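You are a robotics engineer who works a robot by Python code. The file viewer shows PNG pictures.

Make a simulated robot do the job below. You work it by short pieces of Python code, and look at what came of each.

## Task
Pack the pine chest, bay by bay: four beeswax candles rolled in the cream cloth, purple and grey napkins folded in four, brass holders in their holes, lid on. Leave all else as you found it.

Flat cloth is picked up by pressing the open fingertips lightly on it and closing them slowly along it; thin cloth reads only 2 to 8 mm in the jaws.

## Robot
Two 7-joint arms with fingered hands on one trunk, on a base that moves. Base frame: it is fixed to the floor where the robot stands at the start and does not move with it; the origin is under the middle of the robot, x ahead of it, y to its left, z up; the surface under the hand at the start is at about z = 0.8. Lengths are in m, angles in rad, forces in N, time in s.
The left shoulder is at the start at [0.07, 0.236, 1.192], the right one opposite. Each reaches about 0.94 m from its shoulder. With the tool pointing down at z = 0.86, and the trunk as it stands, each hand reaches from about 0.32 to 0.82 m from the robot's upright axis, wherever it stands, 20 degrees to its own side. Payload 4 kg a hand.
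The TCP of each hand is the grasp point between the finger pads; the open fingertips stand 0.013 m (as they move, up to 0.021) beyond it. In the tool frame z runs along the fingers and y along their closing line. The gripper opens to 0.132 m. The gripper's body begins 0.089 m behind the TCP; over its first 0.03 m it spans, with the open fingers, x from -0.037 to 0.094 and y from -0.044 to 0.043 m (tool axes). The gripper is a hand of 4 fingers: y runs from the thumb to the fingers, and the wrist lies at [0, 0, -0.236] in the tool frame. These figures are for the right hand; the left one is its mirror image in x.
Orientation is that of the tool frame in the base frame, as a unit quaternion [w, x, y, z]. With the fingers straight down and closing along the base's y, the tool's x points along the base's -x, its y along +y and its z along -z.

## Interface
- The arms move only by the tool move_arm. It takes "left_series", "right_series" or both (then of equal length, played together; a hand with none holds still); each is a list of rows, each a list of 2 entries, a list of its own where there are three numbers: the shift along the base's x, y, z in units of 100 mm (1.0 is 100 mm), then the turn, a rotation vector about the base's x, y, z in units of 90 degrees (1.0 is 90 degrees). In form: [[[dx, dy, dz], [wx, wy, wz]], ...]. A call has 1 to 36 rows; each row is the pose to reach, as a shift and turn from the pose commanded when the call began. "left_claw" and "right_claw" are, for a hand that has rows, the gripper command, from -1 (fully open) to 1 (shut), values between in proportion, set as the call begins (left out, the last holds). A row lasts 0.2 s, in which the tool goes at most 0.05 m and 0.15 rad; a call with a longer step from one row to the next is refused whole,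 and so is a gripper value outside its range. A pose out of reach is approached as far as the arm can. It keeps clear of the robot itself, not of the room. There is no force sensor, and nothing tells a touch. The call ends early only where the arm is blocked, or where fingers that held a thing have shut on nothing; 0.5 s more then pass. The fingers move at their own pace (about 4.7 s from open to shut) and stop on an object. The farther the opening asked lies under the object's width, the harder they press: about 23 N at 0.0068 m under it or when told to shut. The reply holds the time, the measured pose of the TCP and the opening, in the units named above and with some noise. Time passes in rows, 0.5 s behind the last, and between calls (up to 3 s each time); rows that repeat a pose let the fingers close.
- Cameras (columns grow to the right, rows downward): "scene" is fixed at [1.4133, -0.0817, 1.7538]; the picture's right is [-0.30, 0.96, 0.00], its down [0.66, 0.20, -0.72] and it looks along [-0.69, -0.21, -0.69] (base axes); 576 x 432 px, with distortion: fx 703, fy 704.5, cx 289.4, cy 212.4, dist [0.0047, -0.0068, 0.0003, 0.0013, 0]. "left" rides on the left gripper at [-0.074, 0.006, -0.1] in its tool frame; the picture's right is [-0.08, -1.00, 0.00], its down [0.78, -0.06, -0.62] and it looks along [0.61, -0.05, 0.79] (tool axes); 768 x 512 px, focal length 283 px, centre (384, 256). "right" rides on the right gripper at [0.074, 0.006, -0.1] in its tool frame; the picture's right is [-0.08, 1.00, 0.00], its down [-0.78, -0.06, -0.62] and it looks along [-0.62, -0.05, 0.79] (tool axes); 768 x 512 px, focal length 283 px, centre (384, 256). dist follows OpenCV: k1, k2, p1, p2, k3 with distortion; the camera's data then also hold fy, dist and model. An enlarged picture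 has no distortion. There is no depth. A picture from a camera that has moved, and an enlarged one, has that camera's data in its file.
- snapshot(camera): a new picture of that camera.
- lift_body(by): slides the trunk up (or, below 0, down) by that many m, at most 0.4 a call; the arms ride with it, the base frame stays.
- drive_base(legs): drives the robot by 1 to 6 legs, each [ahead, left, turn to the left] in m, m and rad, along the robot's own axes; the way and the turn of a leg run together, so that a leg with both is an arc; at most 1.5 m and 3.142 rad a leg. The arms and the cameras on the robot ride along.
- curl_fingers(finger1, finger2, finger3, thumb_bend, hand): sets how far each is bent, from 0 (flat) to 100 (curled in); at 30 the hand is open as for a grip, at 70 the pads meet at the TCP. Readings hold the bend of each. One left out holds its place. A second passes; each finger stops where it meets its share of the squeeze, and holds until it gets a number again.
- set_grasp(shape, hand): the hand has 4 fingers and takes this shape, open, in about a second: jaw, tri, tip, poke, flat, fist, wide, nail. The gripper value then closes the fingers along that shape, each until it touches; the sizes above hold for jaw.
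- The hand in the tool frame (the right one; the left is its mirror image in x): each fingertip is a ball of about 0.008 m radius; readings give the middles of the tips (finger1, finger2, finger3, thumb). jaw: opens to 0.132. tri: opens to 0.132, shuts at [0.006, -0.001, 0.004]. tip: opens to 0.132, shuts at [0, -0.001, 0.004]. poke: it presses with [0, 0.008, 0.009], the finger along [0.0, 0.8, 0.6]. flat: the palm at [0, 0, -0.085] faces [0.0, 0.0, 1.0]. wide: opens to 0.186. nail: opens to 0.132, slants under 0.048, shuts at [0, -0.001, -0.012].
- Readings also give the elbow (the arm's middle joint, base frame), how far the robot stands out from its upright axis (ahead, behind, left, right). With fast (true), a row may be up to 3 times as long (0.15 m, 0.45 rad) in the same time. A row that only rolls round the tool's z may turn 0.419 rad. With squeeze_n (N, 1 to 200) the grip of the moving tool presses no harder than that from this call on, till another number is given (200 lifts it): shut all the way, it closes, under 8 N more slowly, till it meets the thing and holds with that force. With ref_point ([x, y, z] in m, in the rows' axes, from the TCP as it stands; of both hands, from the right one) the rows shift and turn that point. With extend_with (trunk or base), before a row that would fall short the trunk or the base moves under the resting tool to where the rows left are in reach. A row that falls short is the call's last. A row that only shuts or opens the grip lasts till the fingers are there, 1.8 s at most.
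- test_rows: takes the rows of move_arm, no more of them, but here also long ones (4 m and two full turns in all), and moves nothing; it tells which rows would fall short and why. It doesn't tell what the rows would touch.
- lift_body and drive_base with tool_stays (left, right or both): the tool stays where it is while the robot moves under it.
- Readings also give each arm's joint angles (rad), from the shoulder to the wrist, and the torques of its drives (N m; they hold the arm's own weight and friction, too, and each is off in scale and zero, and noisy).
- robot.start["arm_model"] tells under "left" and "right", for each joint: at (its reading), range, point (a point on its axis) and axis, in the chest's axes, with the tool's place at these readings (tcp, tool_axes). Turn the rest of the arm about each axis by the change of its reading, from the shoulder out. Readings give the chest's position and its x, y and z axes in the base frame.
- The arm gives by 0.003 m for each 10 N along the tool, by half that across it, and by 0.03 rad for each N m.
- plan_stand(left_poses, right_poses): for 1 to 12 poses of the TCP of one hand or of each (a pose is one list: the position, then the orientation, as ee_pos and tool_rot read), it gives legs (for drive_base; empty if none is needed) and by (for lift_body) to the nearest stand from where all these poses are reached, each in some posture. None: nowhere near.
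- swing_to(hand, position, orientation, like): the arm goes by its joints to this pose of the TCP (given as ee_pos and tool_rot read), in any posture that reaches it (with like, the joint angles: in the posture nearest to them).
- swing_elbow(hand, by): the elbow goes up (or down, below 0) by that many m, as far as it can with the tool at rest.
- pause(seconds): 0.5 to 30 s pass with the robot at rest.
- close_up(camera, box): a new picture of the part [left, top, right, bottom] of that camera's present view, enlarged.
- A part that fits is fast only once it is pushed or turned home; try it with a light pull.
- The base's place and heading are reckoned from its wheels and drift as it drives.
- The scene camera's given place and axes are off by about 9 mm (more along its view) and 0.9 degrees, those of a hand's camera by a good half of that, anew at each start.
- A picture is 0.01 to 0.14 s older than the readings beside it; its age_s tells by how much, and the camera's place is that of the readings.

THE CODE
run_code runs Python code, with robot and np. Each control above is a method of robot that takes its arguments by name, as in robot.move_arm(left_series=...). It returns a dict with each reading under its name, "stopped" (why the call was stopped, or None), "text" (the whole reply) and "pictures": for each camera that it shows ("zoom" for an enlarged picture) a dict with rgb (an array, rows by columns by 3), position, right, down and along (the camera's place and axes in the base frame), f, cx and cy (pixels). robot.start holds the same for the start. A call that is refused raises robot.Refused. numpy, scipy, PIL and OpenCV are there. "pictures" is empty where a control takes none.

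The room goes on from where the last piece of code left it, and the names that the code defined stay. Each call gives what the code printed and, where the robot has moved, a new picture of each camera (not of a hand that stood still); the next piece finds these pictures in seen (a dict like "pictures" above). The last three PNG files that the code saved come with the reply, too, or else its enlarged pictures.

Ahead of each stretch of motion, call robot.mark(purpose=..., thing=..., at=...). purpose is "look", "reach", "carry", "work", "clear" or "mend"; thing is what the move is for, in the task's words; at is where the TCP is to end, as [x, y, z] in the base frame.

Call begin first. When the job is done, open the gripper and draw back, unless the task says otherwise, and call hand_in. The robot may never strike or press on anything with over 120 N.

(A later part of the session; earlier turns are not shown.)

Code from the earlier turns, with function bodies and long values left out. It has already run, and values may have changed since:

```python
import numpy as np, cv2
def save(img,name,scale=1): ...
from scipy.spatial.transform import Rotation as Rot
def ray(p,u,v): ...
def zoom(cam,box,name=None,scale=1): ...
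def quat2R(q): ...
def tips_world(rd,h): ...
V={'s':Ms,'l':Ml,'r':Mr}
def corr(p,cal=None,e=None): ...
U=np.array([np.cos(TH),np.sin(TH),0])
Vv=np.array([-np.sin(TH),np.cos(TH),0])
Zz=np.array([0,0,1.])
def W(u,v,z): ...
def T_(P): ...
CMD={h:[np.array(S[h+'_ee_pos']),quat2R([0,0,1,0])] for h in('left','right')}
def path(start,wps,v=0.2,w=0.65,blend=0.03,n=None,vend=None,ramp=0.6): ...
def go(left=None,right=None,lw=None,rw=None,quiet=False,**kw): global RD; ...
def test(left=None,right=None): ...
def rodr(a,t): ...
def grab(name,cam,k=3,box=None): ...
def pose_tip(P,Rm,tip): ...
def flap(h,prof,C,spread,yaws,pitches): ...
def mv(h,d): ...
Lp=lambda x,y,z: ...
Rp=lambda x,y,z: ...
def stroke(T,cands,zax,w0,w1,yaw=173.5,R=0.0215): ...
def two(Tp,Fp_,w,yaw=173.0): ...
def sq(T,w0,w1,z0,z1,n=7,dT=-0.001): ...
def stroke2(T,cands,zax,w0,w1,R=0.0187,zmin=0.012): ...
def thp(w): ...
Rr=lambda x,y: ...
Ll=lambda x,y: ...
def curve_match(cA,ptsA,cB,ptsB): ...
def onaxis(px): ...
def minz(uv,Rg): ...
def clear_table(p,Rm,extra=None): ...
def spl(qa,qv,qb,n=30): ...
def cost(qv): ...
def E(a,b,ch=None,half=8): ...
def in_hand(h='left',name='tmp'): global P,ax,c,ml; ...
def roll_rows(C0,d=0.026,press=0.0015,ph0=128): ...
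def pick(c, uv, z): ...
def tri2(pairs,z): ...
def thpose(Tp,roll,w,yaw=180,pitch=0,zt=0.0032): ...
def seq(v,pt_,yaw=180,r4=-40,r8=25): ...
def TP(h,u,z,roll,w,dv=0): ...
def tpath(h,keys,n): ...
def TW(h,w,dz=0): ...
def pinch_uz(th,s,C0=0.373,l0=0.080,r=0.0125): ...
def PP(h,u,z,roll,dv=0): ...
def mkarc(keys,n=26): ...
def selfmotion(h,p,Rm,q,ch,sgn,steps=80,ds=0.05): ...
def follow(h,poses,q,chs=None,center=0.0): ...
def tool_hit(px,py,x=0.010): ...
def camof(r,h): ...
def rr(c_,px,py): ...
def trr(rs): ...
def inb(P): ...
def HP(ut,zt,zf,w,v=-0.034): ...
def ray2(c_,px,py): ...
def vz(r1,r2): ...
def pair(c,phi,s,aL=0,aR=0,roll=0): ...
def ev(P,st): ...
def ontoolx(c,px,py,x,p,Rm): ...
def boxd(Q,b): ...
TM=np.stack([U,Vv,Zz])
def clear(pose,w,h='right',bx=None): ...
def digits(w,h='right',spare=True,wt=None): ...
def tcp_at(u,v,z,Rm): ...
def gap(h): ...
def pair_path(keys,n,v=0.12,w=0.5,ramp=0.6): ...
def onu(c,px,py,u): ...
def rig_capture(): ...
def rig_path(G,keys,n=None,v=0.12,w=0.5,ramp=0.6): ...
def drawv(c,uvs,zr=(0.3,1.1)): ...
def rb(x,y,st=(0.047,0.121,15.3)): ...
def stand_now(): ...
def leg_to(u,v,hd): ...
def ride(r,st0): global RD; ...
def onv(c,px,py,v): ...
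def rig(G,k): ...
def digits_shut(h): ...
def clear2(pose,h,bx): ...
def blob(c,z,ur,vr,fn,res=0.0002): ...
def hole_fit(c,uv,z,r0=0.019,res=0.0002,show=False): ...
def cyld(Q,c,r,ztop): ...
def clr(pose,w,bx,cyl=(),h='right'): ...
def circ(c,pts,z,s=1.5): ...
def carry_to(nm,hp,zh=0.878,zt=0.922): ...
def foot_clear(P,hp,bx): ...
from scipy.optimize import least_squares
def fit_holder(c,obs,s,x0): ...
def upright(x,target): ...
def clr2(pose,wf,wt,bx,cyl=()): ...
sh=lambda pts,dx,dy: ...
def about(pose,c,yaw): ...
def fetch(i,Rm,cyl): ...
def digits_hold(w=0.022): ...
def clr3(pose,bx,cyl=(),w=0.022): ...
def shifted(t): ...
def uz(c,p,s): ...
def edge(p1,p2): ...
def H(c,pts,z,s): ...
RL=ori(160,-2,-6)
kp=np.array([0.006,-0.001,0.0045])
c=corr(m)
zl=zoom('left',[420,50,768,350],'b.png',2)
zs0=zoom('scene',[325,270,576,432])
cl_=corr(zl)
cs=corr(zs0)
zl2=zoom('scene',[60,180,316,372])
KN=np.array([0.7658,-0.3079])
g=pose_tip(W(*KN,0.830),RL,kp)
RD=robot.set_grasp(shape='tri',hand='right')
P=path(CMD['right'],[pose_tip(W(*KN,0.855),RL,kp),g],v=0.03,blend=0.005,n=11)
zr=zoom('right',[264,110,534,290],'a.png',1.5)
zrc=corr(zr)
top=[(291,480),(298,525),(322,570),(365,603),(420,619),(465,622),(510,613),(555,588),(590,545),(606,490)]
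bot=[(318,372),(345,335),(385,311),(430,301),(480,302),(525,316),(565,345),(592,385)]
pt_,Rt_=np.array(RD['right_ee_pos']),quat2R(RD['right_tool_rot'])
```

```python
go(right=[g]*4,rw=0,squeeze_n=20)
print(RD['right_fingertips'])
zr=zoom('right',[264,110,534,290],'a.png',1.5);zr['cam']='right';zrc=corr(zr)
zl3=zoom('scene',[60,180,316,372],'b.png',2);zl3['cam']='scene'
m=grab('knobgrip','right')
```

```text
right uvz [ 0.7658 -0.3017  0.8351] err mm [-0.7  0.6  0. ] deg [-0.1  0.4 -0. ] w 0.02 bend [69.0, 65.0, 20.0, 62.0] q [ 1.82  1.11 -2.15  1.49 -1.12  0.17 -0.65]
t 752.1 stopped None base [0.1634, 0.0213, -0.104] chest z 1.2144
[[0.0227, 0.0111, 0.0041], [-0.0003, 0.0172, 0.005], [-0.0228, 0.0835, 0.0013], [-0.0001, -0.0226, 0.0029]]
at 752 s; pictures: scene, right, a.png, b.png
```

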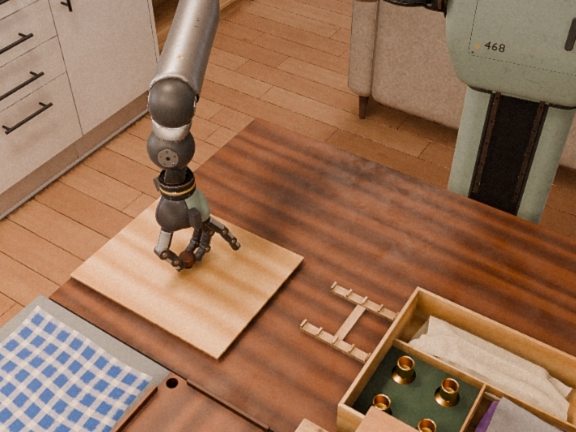

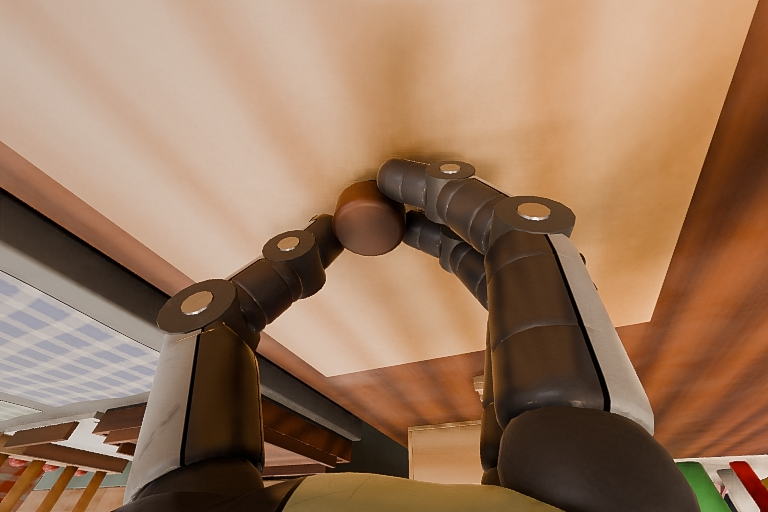

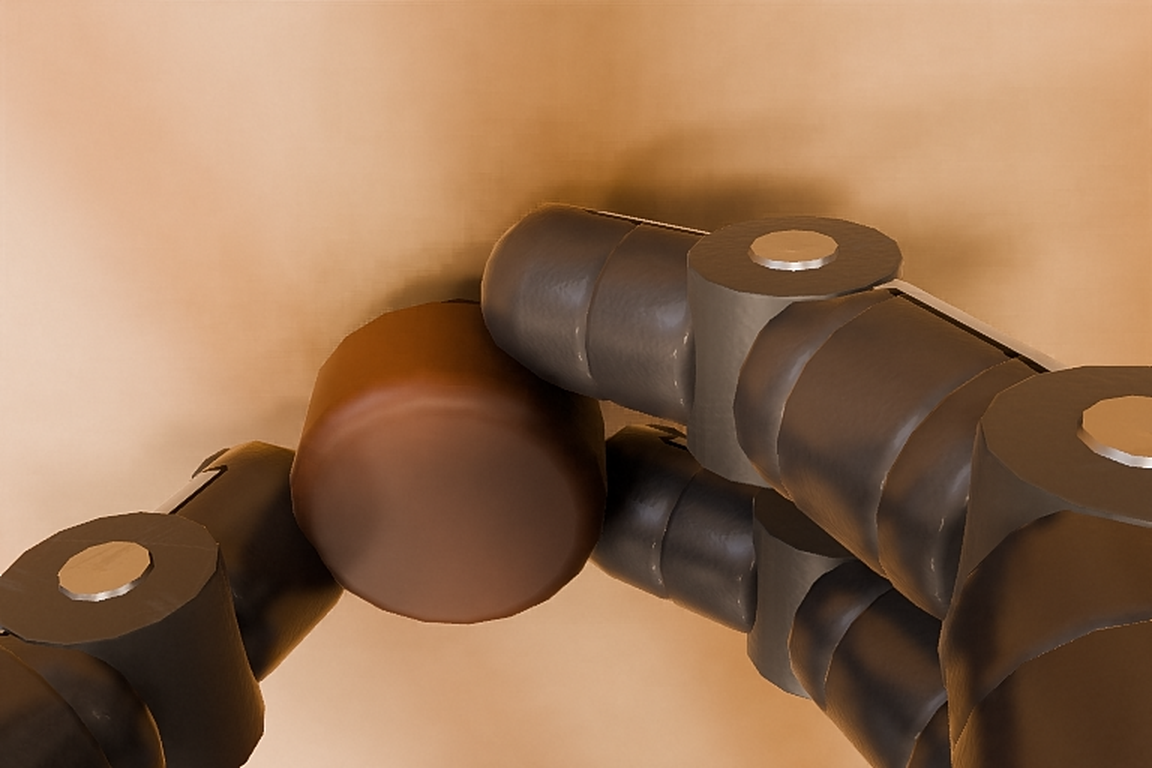

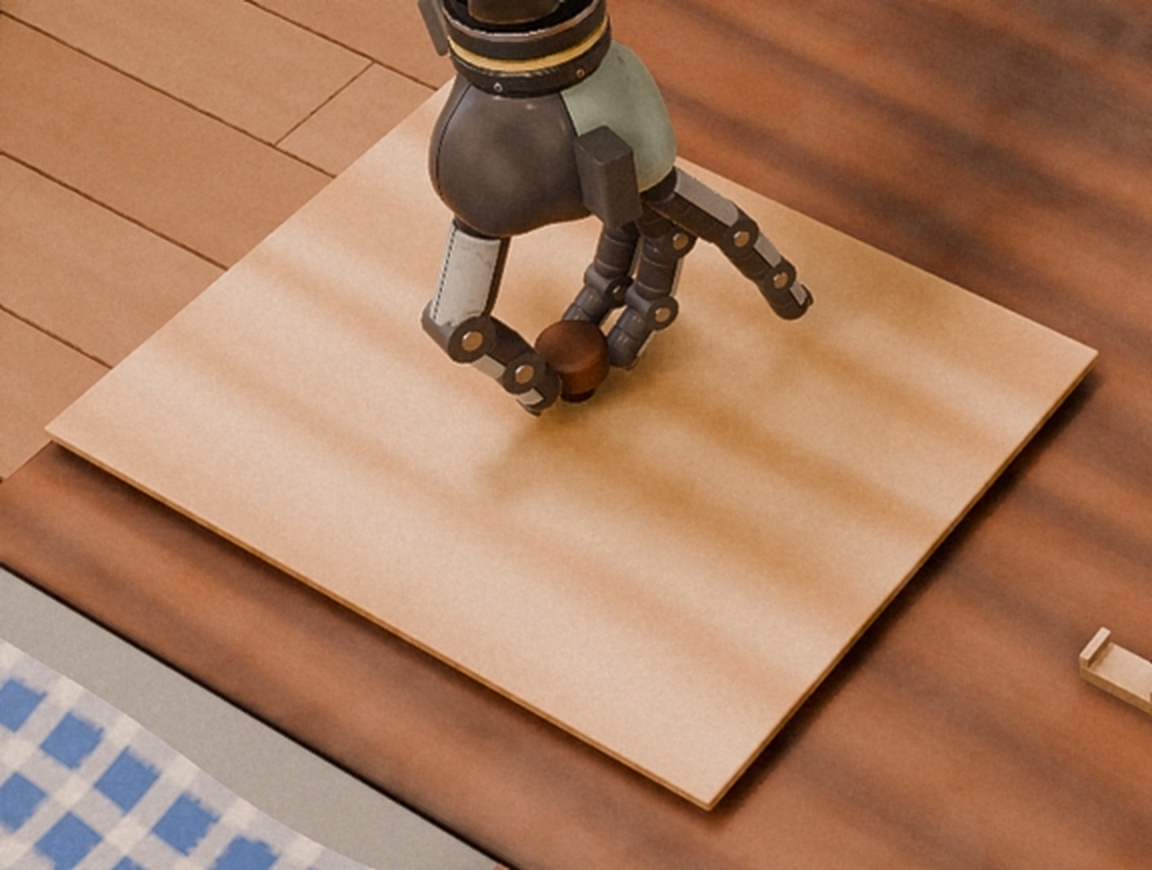

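```python
g0=g
def lidpose(du,dv,dz): return (g0[0]+du*U+dv*Vv+dz*Zz,g0[1])
P1=path(CMD['right'],[lidpose(0,0,0.02),lidpose(0,0.012,0.05)],v=0.06,blend=0.015)
P2=path(P1[-1],[lidpose(0,0.07,0.098),lidpose(0.0005,0.5576,0.098),lidpose(0.0005,0.5576,0.078)],v=0.18,blend=0.018,vend=(0.04,0.02),ramp=0.8)
r=test(right=P1+P2[:36-len(P1)]);print(len(P1),len(P2),r['text'][:200])
if 'fall short' not in r['text']:
    robot.mark(purpose='carry',thing='lid',at=list(map(float,P2[-1][0])))
    go(right=P1);print(RD['right_fingertips'])
    zl3=zoom('scene',[50,150,316,350],'b.png',2);zl3['cam']='scene'
    m=grab('lidup','right')
    d=np.abs(V['lidup']['rgb'].astype(int)//2+V['knobgrip']['rgb'].astype(int)//2).astype(np.uint8);save(d,'a.png',0.6)
```

```text
every row is in reach
right fingertips at the last pose, as now bent (base frame): [[0.785, 0.023, 0.906], [0.794, 0.045, 0.908], [0.753, 0.103, 0.912], [0.825, 0.022, 0.911]]
8 24 every row is in reach
right fingertips at the last pose, as now bent (base frame): [[0.785, 0.023, 0.906], [0.794, 0.045, 0.908], [0.753, 0.103, 0.912], [0.825, 0.022, 0.911]]
right uvz [ 0.766  -0.2902  0.885 ] err mm [-0.6  0.1 -0.1] deg [-0.   0.3  0. ] w 0.02 bend [69.0, 64.0, 27.0, 62.0] q [ 1.9   1.12 -2.11  1.54 -1.24  0.19 -0.63]
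t 754.1 stopped None base [0.1633, 0.0213, -0.104] chest z 1.2144
[[0.0231, 0.0118, 0.0048], [0.0004, 0.0179, 0.0059], [-0.0225, 0.0782, 0.0044], [-0.0001, -0.0208, 0.0028]]
at 754 s; pictures: scene, right, b.png, a.png
```

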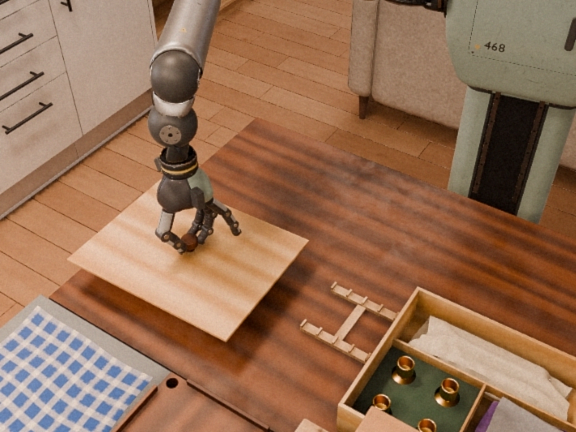

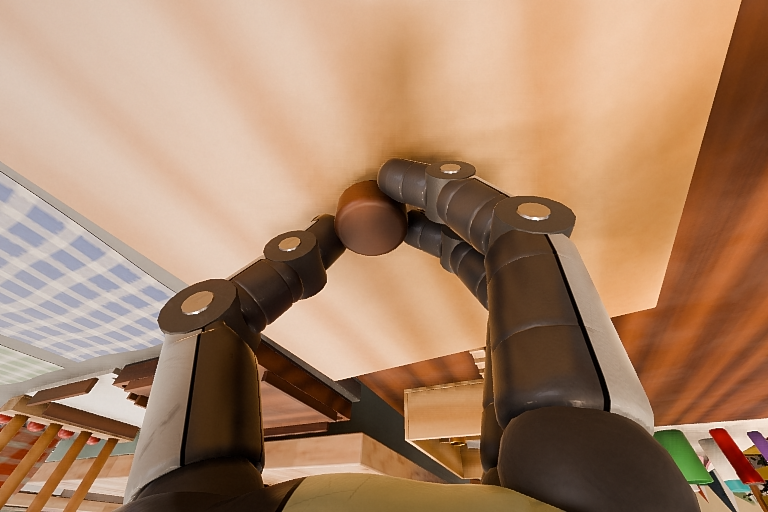

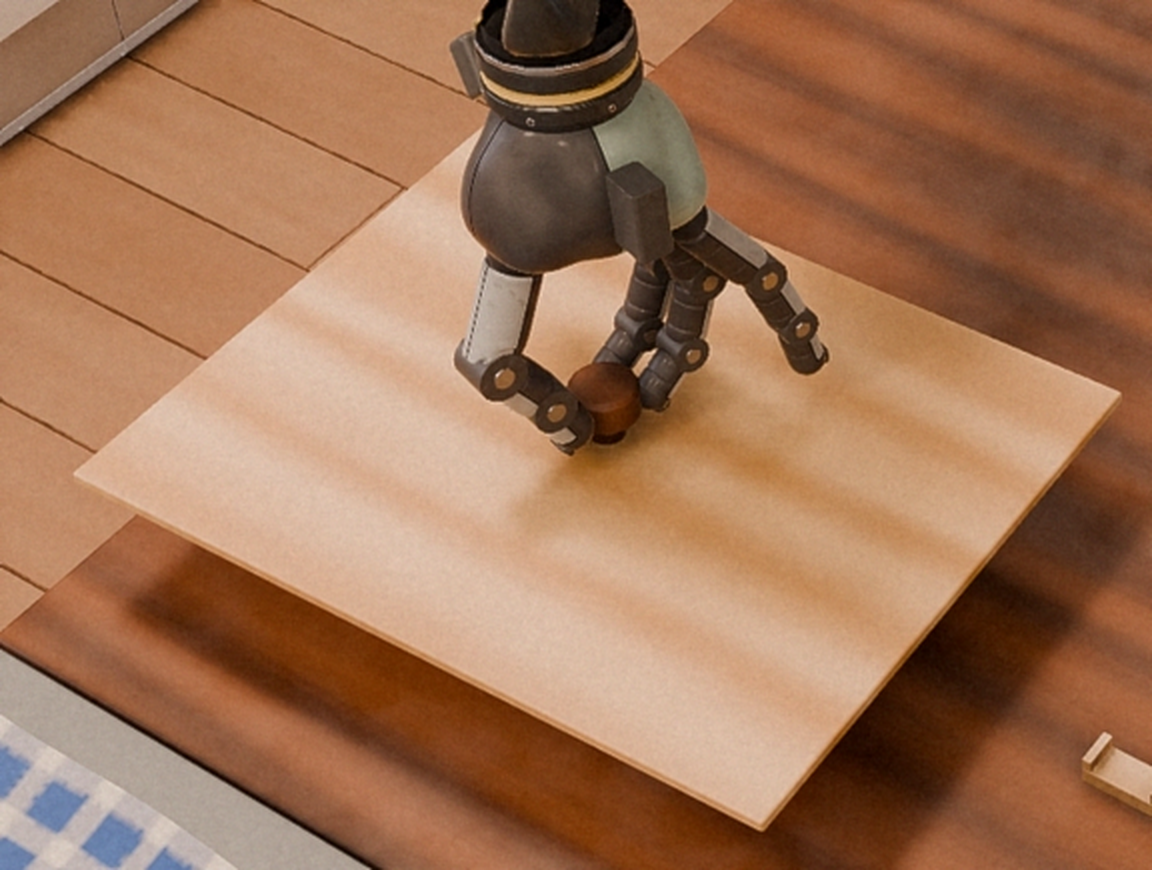

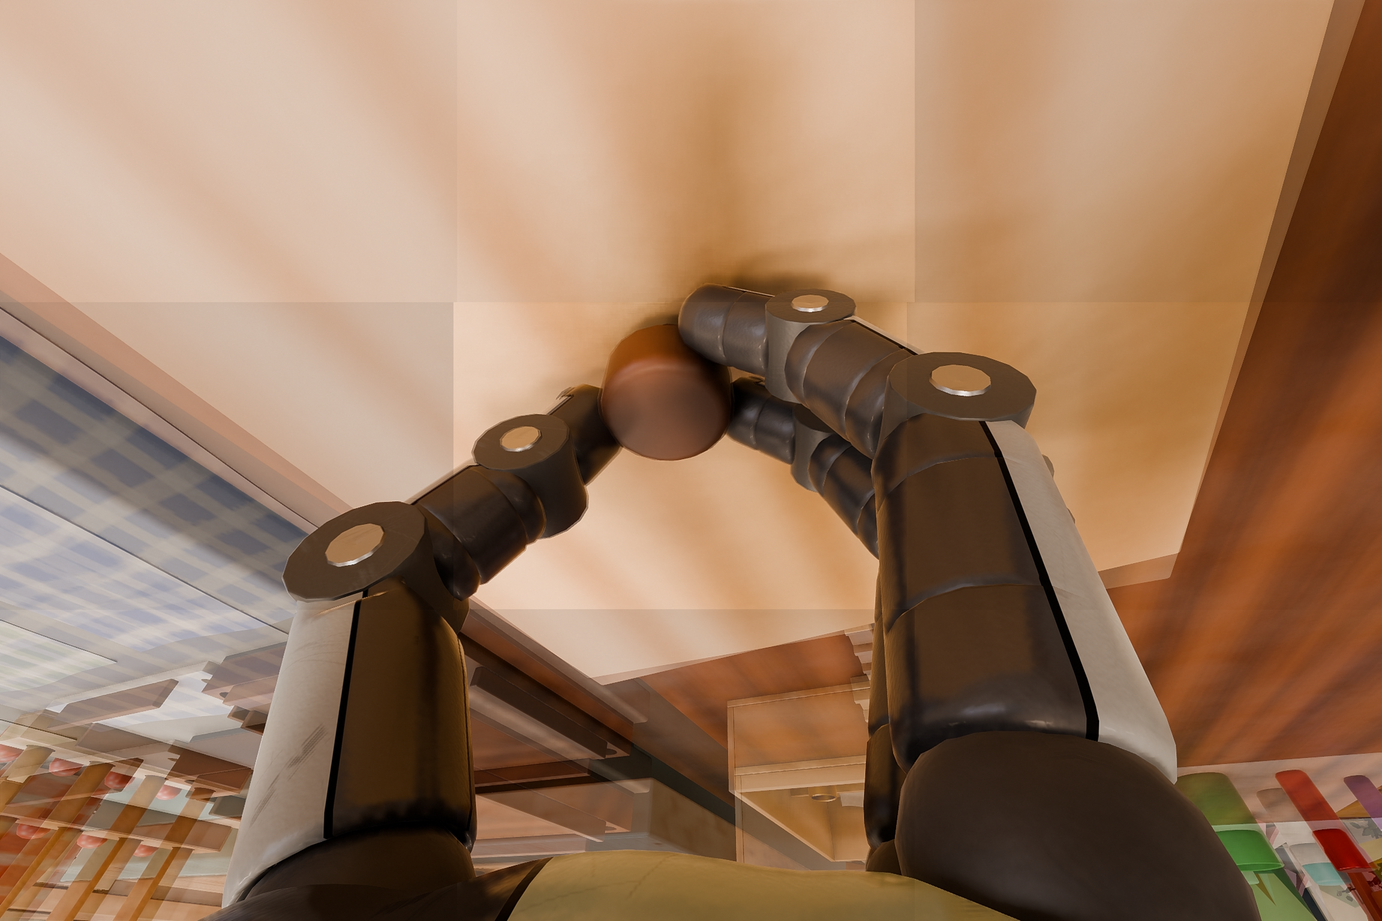

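```python
from scipy.ndimage import map_coordinates,gaussian_filter
LU,LV=0.2655/2,0.3355/2
CORN={'near':((-LU,-LV),(-LU,LV)),'far':((LU,-LV),(LU,LV)),'left':((-LU,LV),(LU,LV)),'right':((-LU,-LV),(LU,-LV))}
def lidT(x):
    Rl=Rot.from_rotvec(x[3:6]).as_matrix()
    return lambda a,b,c=0: W(*(np.array(x[:3])+Rl@np.array([a,b,c])))
def edge_res(x,obs):
    T=lidT(x);out=[]
    for c,e,pts in obs:
        A,B=T(*CORN[e][0]),T(*CORN[e][1]);o=np.array(c['position']);n=np.cross(A-o,B-o);n/=np.linalg.norm(n)
        for a,b in pts: out.append((ray(c,a,b)[1]@n)*np.linalg.norm((A+B)/2-o))
    return np.array(out)
def refine(c,seg,n=8,r=7,half=4):
    """sub-pixel edge points between two hand-picked ends"""
    im=gaussian_filter(c['rgb'].astype(float),(0.8,0.8,0));a,b=np.array(seg[0],float),np.array(seg[1],float);t=(b-a)/np.linalg.norm(b-a);nn=np.array([-t[1],t[0]]);out=[]
    s=np.arange(-r,r+0.01,0.25)
    for f in np.linspace(0,1,n):
        p=a+(b-a)*f;pr=0
        for k in range(-half,half+1):
            q=p+k*t+s[:,None]*nn;pr=pr+np.stack([map_coordinates(im[...,j],[q[:,1],q[:,0]],order=1,mode='nearest') for j in range(3)],1)
        gm=np.linalg.norm(np.gradient(pr,axis=0),axis=1);i=gm.argmax();out.append(p+s[i]*nn)
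    return np.array(out)
def S3(seg): return np.array(seg,float)*3+1
c0=corr(V['knobgrip']);c1=corr(V['lidup'])
e0={'far':[[(5,143.5),(185,277)],[(268,336),(320,374)]],'left':[[(335,375),(480,350.5)],[(620,326),(647,321.5)]],'near':[[(754,5),(652,315)]]}
e1={'far':[[(5,165),(180,279)],[(268,337),(328,376)]],'left':[[(342,379),(480,347)],[(616,316.5),(652,307.5)]],'near':[[(740,5),(658,302)]]}
def collect(c,e,k=S3,**kw): return [(c,nm,refine(c,k(s_),**kw)) for nm,ss in e.items() for s_ in ss]
o0=collect(c0,e0,r=9);o1=collect(c1,e1,r=9)
def fit_lid(obs,x0,knob=None):
    def res(x):
        r_=list(edge_res(x,obs))
        if knob is not None: r_+=list((lidT(x)(0,0,0.0196)-knob)*1.0)
        return np.array(r_)
    f=least_squares(res,x0,x_scale=[1e-3]*3+[0.01]*3,loss='soft_l1',f_scale=0.0003);return f.x,np.abs(f.fun).max()
def show(x,e): print(np.round(x[:3],4),'deg about u,v,z',np.degrees(x[3:6]).round(2),round(e,4))
kt=np.array([0.006,-0.0026,0.005])
def knob_of(m): return m['tool'][0]+m['tool'][1]@kt
x0_,e=fit_lid(o0,[0.766,-0.308,0.8104,0,0,0]);show(x0_,e)
x1_,e=fit_lid(o1,[0.766,-0.296,0.8604,0,0,0]);show(x1_,e)
x0_,e=fit_lid(o0,[0.766,-0.308,0.8104,0,0,0],knob_of(V['knobgrip']));show(x0_,e)
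x1_,e=fit_lid(o1,[0.766,-0.296,0.8604,0,0,0],knob_of(V['lidup']));show(x1_,e)
cs3=corr(zl3)
os_=collect(cs3,{'far':[[(90,482),(745,818)]],'left':[[(772,815),(1112,402)]],'near':[[(790,252),(1105,385)]],'right':[[(90,463),(465,143)]]},k=lambda s:np.array(s)/2,r=2.5)
xs,e=fit_lid(os_,[0.763,-0.298,0.86,0,0,0]);show(xs,e)
im=V['lidup']['rgb'].copy()
for _,_,pp in o1:
    for a,b in pp: cv2.circle(im,(int(a),int(b)),4,(0,255,0),-1)
save(im,'a.png',0.6)
```

```text
[ 0.7659 -0.3085  0.8115] deg about u,v,z [0.04 0.44 0.2 ] 0.0001
[ 0.7661 -0.2968  0.8612] deg about u,v,z [-0.48 -1.69  2.5 ] 0.002
[ 0.7659 -0.308   0.8114] deg about u,v,z [-0.01  0.43  0.18] 0.0014
[ 0.7663 -0.2968  0.8612] deg about u,v,z [-0.46 -1.65  2.56] 0.002
[ 0.7677 -0.2946  0.8658] deg about u,v,z [-0.74 -1.73  2.18] 0.0017
at 754 s; pictures: a.png
```

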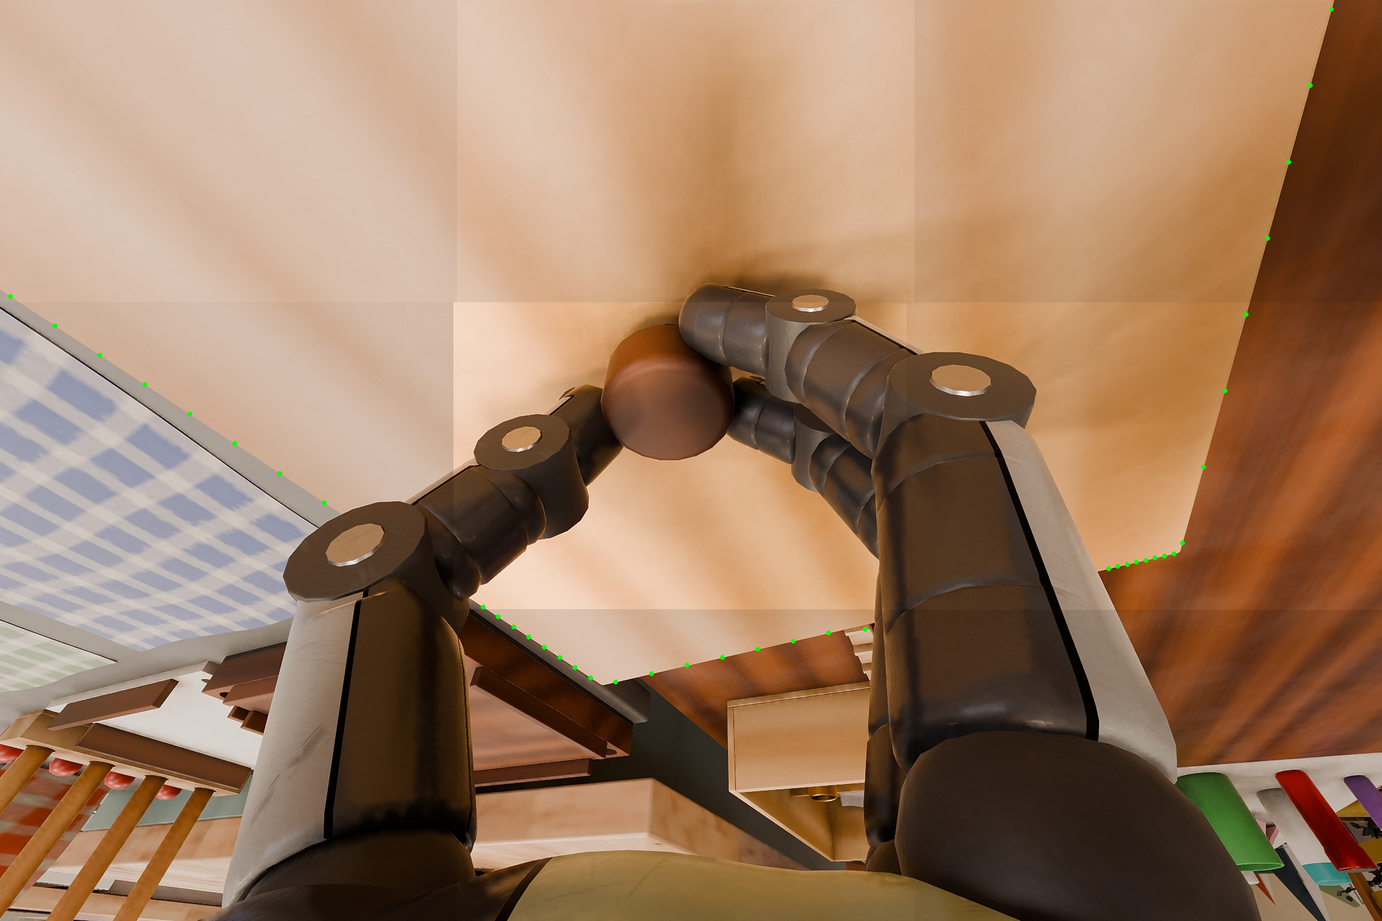

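```python
BASE=x0_[3:6].copy()
def lid_goal(xm,pose,target,base=BASE):
    """hand pose that brings the fitted lid (top centre, turn) level and square at target"""
    Re=Rot.from_rotvec(xm[3:6])*Rot.from_rotvec(base).inv()
    Rc=TM.T@Re.inv().as_matrix()@TM
    return W(*target)+Rc@(pose[0]-W(*xm[:3])),Rc@pose[1]
print(TM.round(3))
LC=np.array([0.7665,0.2497]);ZT=0.8114
now=CMD['right']
P2=path(now,[lid_goal(x1_,now,(0.766,-0.24,ZT+0.098)),lid_goal(x1_,now,(*LC,ZT+0.098)),lid_goal(x1_,now,(*LC,ZT+0.079))],v=0.17,blend=0.018,vend=(0.04,0.02),ramp=0.8)
r=test(right=P2);print(len(P2),r['text'][:30])
# lowest point of the lid while its left edge is over the chest
lo=[]
for p_,R_ in P2:
    D=R_@now[1].T;T=lidT(x1_);Q=np.array([T_(p_+D@(T(a,b,-0.0104)-now[0])) for a in(-LU,LU) for b in(-LV,LV)])
    lo.append((round(Q[:,1].max(),3),round(Q[:,2].min(),3)))
print(lo)
if 'fall short' not in r['text'] and all(z_>0.876 for v_,z_ in lo if v_>0.04) and max(v_ for v_,z_ in lo)<0.425:
    robot.mark(purpose='carry',thing='lid',at=list(map(float,P2[-1][0])))
    go(right=P2);print(RD['right_fingertips'])
    m=grab('lidhov','right');save(m['rgb'],'a.png',0.6)
    zs1=zoom('scene',[325,250,576,432],'b.png',2);zs1['cam']='scene'
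    zl1=zoom('left',[420,50,768,350],'c.png',2);zl1['cam']='left'
```

```text
[[ 0.961 -0.276  0.   ]
 [ 0.276  0.961  0.   ]
 [ 0.     0.     1.   ]]
every row is in reach
right fingertips at the last pose, as now bent (base frame): [[0.786, 0.024, 0.907], [0.795, 0.046, 0.909], [0.762, 0.102, 0.913], [0.825, 0.022, 0.911]]
25 every row is in reach
right fi
[(np.float64(-0.122), np.float64(0.847)), (np.float64(-0.115), np.float64(0.854)), (np.float64(-0.1), np.float64(0.87)), (np.float64(-0.079), np.float64(0.891)), (np.float64(-0.048), np.float64(0.898)), (np.float64(-0.015), np.float64(0.898)), (np.float64(0.018), np.float64(0.898)), (np.float64(0.051), np.float64(0.898)), (np.float64(0.084), np.float64(0.898)), (np.float64(0.116), np.float64(0.898)), (np.float64(0.149), np.float64(0.898)), (np.float64(0.182), np.float64(0.898)), (np.float64(0.215), np.float64(0.898)), (np.float64(0.248), np.float64(0.898)), (np.float64(0.281), np.float64(0.898)), (np.float64(0.314), np.float64(0.898)), (np.float64(0.347), np.float64(0.898)), (np.float64(0.377), np.float64(0.898)), (np.float64(0.397), np.float64(0.898)), (np.float64(0.409), np.float64(0.897)), (np.float64(0.416), np.float64(0.893)), (np.float64(0.418), np.float64(0.887)), (np.float64(0.418), np.float64(0.882)), (np.float64(0.418), np.float64(0.879)), (np.float64(0.418), np.float64(0.879))]
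right uvz [0.7687 0.2581 0.9144] err mm [0.8 2.2 0.1] deg [0.1 0.1 0. ] w 0.02 bend [69.0, 65.0, 27.0, 62.0] q [ 1.75 -0.22 -1.99  0.77 -1.26  0.44  0.04]
t 759.5 stopped None base [0.1634, 0.0213, -0.104] chest z 1.2127
[[0.0231, 0.0118, 0.0048], [0.0003, 0.0168, 0.0049], [-0.0225, 0.0782, 0.0044], [-0.0001, -0.0208, 0.0028]]
at 759 s; pictures: scene, right, a.png, b.png, c.png
```

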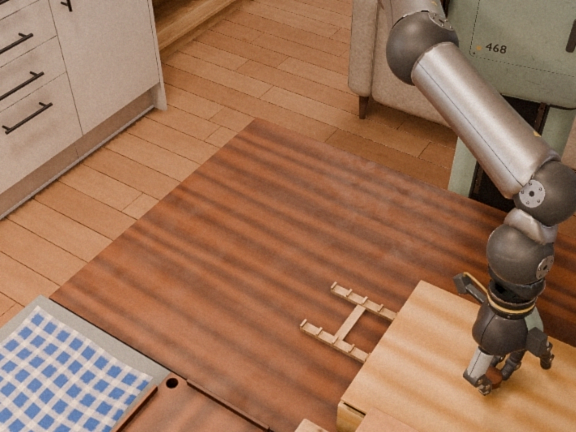

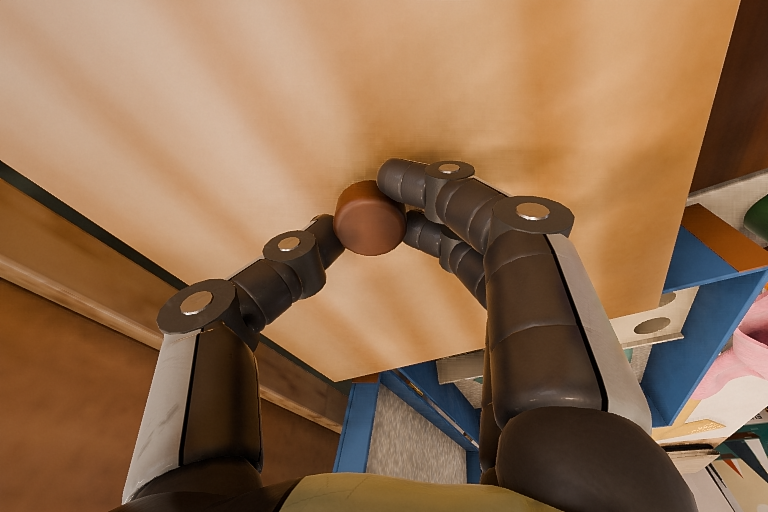

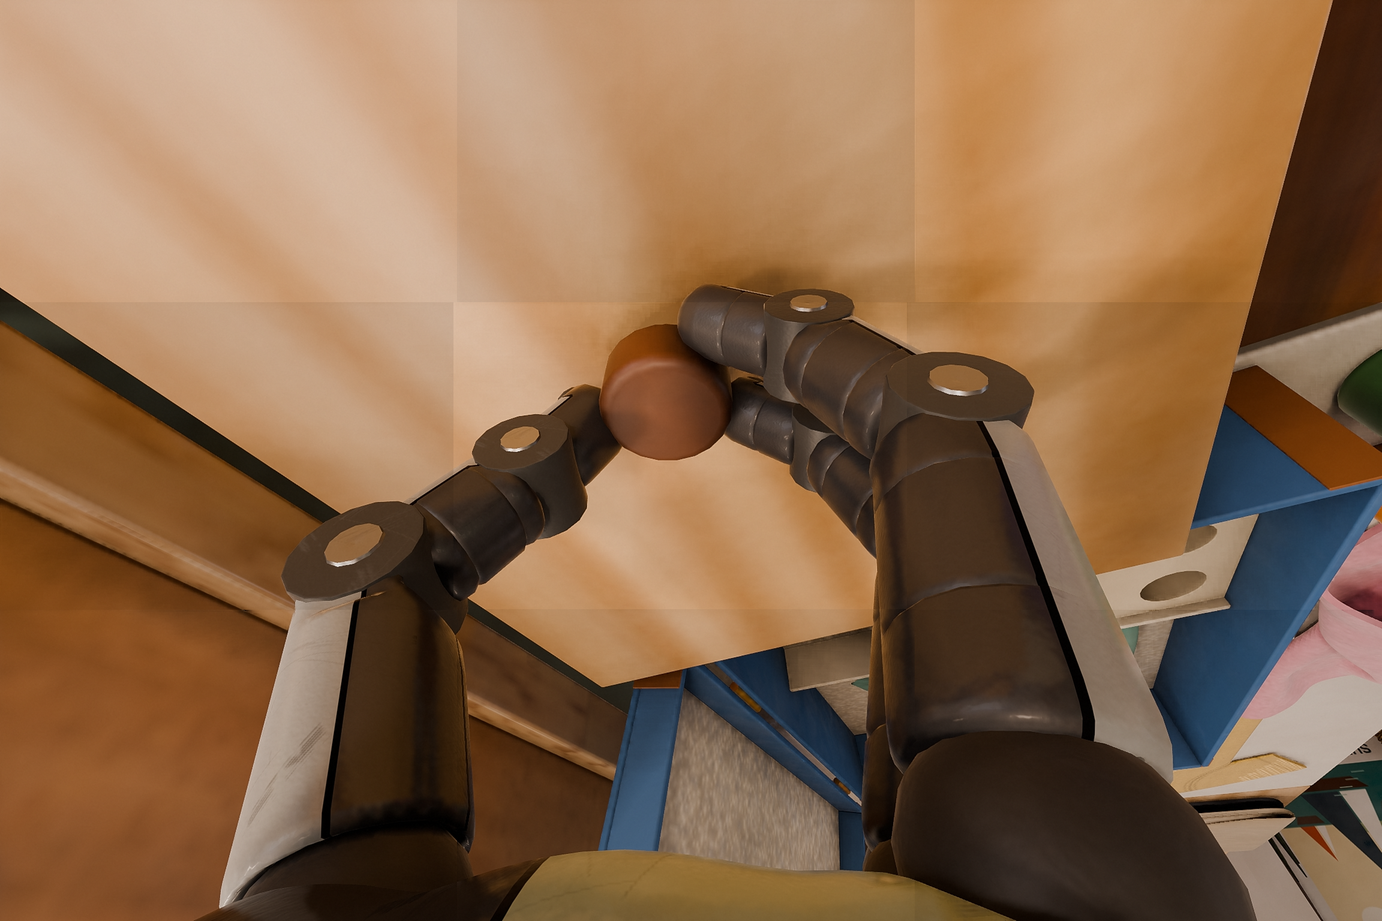

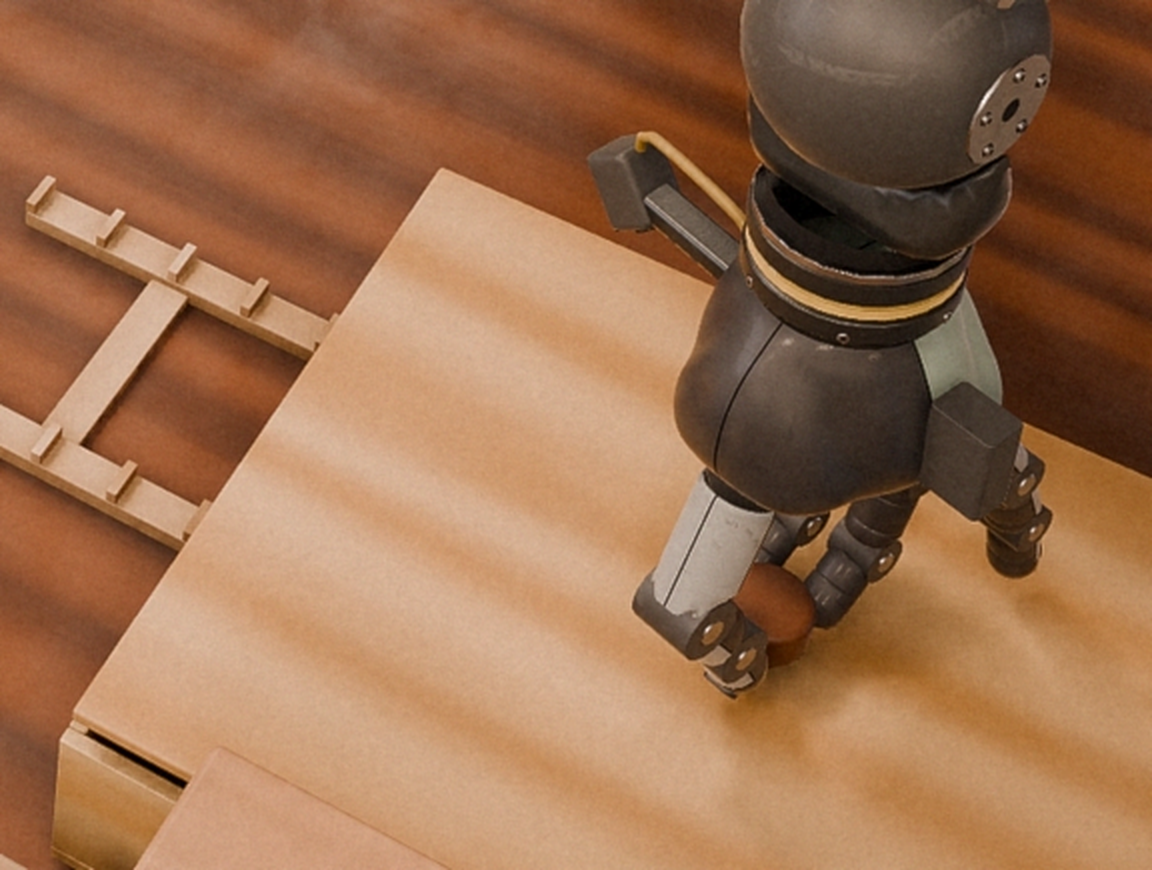

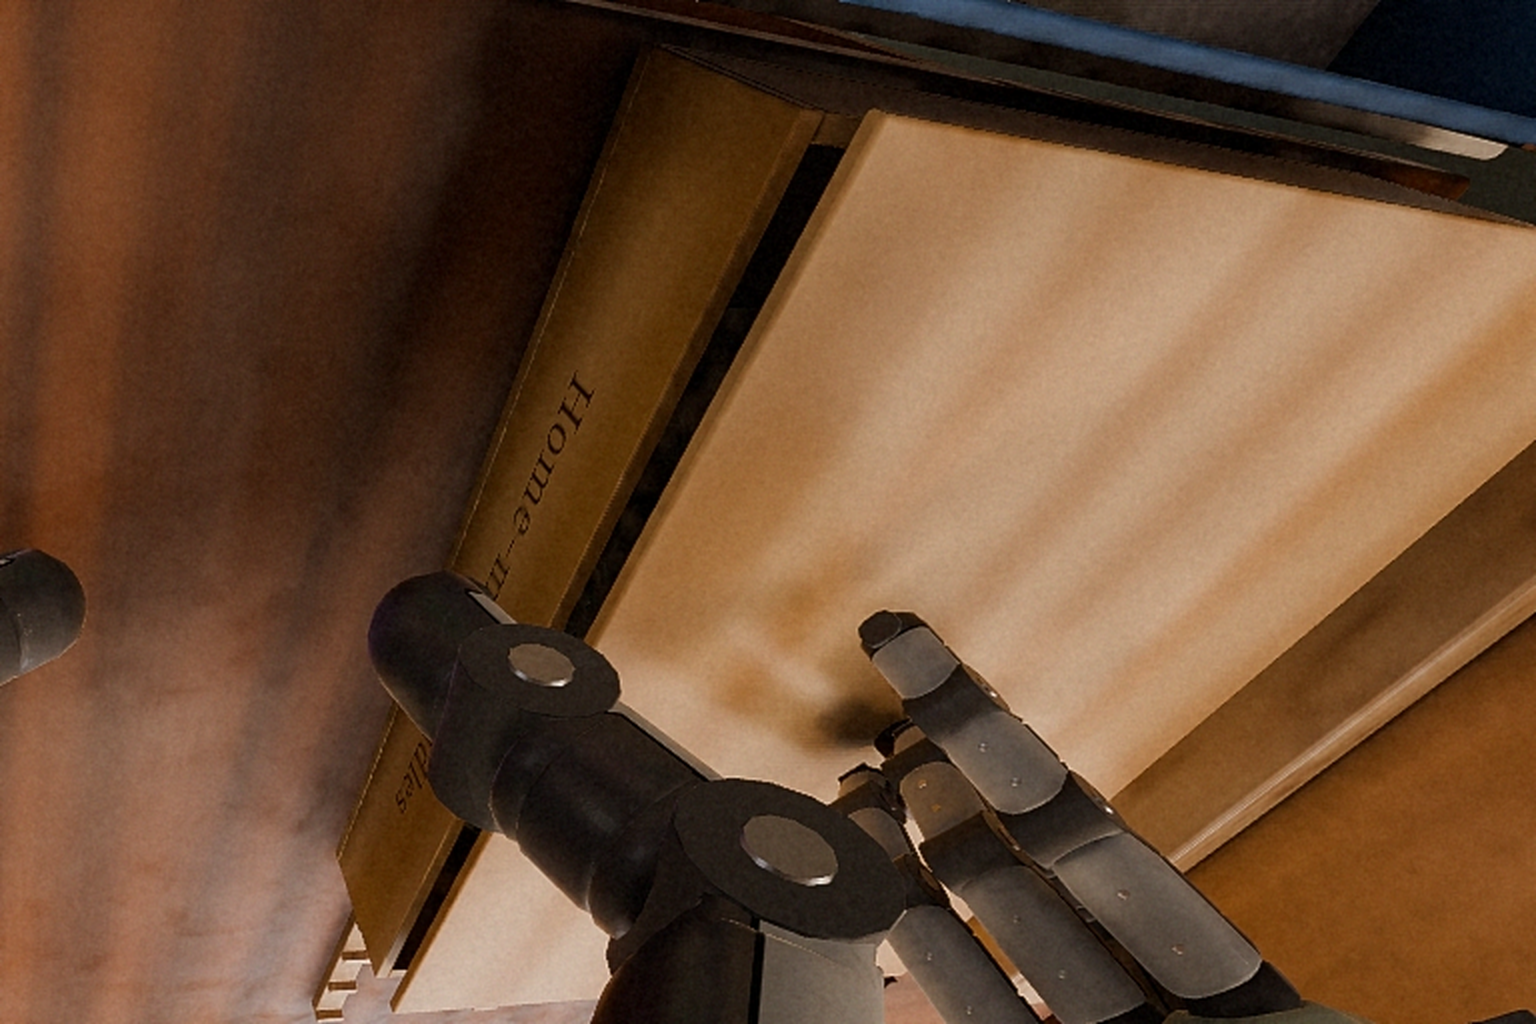

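```python
h2=lambda s:np.array(s,float)/2
def rim_fit(obs):
    f=least_squares(lambda y:edge_res([y[0],y[1],0.868,0,0,y[2]],obs),[0.765,0.25,0],x_scale=[1e-3,1e-3,1e-2],loss='soft_l1',f_scale=0.0003);return f.x,np.abs(f.fun).max()
def recentre(c,y):
    Rz=rodr([0,0,1],-y[2]);q=dict(c);q['position']=W(*LC,0)+Rz@(np.array(c['position'])-W(y[0],y[1],0))
    for k in('right','down','along'): q[k]=Rz@np.array(c[k])
    return q
cs0=corr(zs0);oS=collect(cs0,{'near':[[(440,204),(1140,516)]],'right':[[(415,213),(345,316)],[(310,368),(225,492)],[(175,567),(72,718)]],'far':[[(68,744),(165,800)]]},k=h2,r=1.5,half=3)
yS,e=rim_fit(oS);print('scene rim',yS.round(4),np.degrees(yS[2]).round(2),e)
cl0=corr(zl);oL=collect(cl0,{'near':[[(798,112),(552,612)],[(448,828),(380,966)]],'left':[[(830,103),(1520,222)]]},k=h2,r=2,half=3)
yL,e=rim_fit(oL);print('left rim',yL.round(4),np.degrees(yL[2]).round(2),e)
cl1=corr(zl1)
print('NL corner then/now',H(cl0,[(806,99),(376,974)],0.868,2).tolist(),H(cl1,[(805,108),(376,976)],0.868,2).tolist())
print('foot corner then/now',H(cl0,[(655,37),(338,852)],0.8,2).tolist(),H(cl1,[(653,45),(337,854)],0.8,2).tolist())
z=zoom('left',[540,60,630,120],'a.png',1.5)
z=zoom('scene',[325,385,389,432],'b.png',1.5)
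```

```text
scene rim [0.7623 0.2472 0.0025] 0.14 0.00038979129456751167
left rim [ 0.763   0.2497 -0.0034] -0.19 0.00044374070552693286
NL corner then/now [[0.6312, 0.4179, 0.868], [0.6295, 0.0867, 0.868]] [[0.6315, 0.4179, 0.868], [0.6299, 0.0866, 0.868]]
foot corner then/now [[0.6335, 0.4179, 0.8], [0.6309, 0.0851, 0.8]] [[0.6335, 0.4176, 0.8], [0.6307, 0.085, 0.8]]
at 759 s; pictures: a.png, b.png
```

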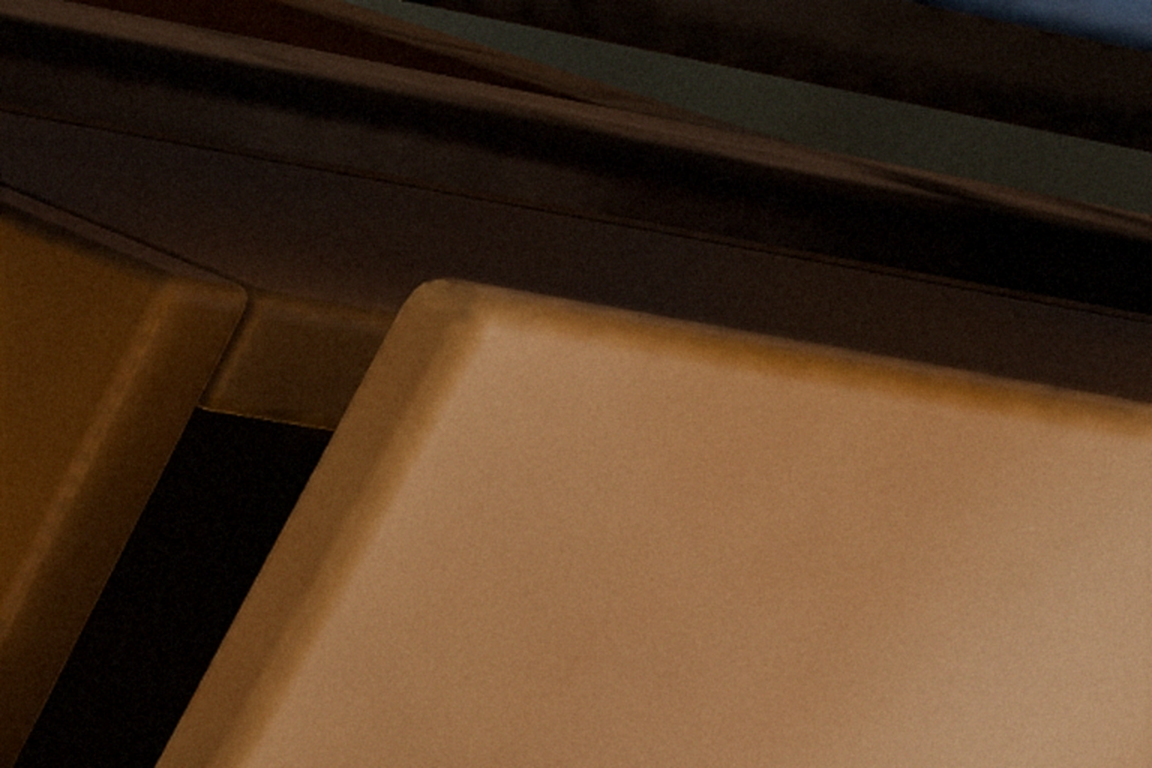

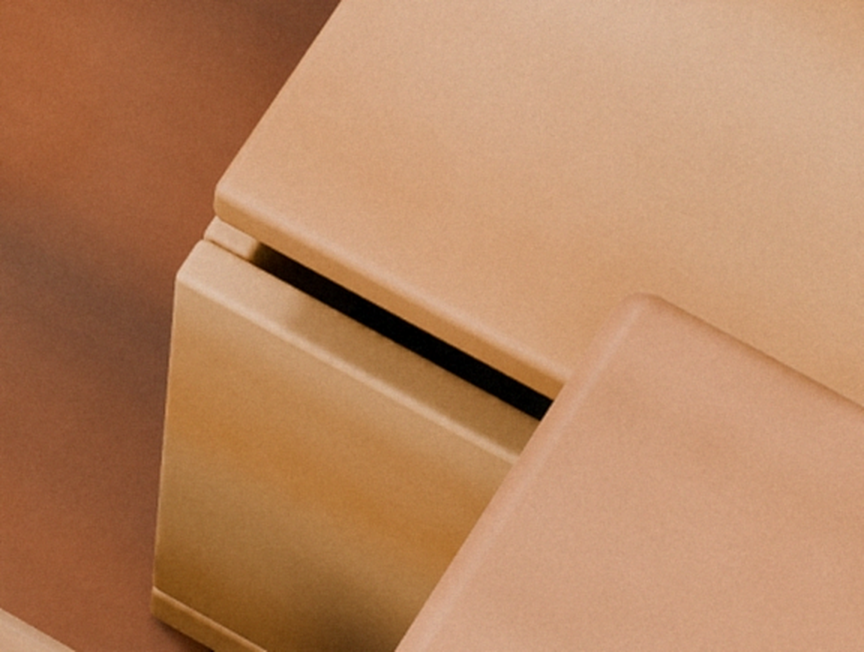

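```python
cs1=recentre(corr(zs1),yS);cl1r=recentre(cl1,yL)
oS1=collect(cs1,{'near':[[(455,173),(610,245)],[(1035,427),(1145,474)]],'right':[[(432,182),(348,304)],[(305,368),(225,488)],[(175,561),(82,698)]],'far':[[(84,716),(180,771)]]},k=h2,r=1.5,half=3)
oL1=collect(cl1r,{'near':[[(874,128),(606,622)],[(497,842),(406,998)]],'left':[[(900,115),(1520,226)]],'far':[[(1525,449),(1125,789)]],'right':[[(420,1010),(590,1002)]]},k=h2,r=2.5,half=3)
xa,e=fit_lid(oS1+oL1,[*LC,0.89,0,0,0]);show(xa,e)
print('res mm',[(o[1],(1000*edge_res(xa,[o]).mean()).round(2)) for o in oS1+oL1])
c2=corr(V['lidhov']);e2={'far':[[(5,163),(180,279)],[(268,338),(328,377)]],'left':[[(342,380),(480,349)],[(616,317.5),(652,309)]],'near':[[(739,5),(659,302)]]}
o2=collect(c2,e2,r=9);x2,e=fit_lid(o2,[*LC,0.89,0,0,0],knob_of(V['lidhov']));show(x2,e);print('minus base',np.degrees(x2[3:]-BASE).round(2))
im=cv2.resize(zl1['rgb'],None,fx=2,fy=2)
for _,_,pp in oL1:
    for a,b in pp: cv2.circle(im,(int(2*a+0.5),int(2*b+0.5)),2,(0,255,0),-1)
save(im,'a.png')
```

```text
[0.7673 0.2535 0.8892] deg about u,v,z [ 0.5  -0.15 -0.1 ] 0.0015
res mm [('near', np.float64(-0.05)), ('near', np.float64(-0.03)), ('right', np.float64(0.02)), ('right', np.float64(0.07)), ('right', np.float64(0.09)), ('far', np.float64(-0.07)), ('near', np.float64(-0.09)), ('near', np.float64(0.85)), ('left', np.float64(-0.08)), ('far', np.float64(-0.01)), ('right', np.float64(-0.95))]
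[0.7679 0.2518 0.8906] deg about u,v,z [0.41 0.17 0.25] 0.0014
minus base [ 0.42 -0.26  0.07]
at 759 s; pictures: a.png
```

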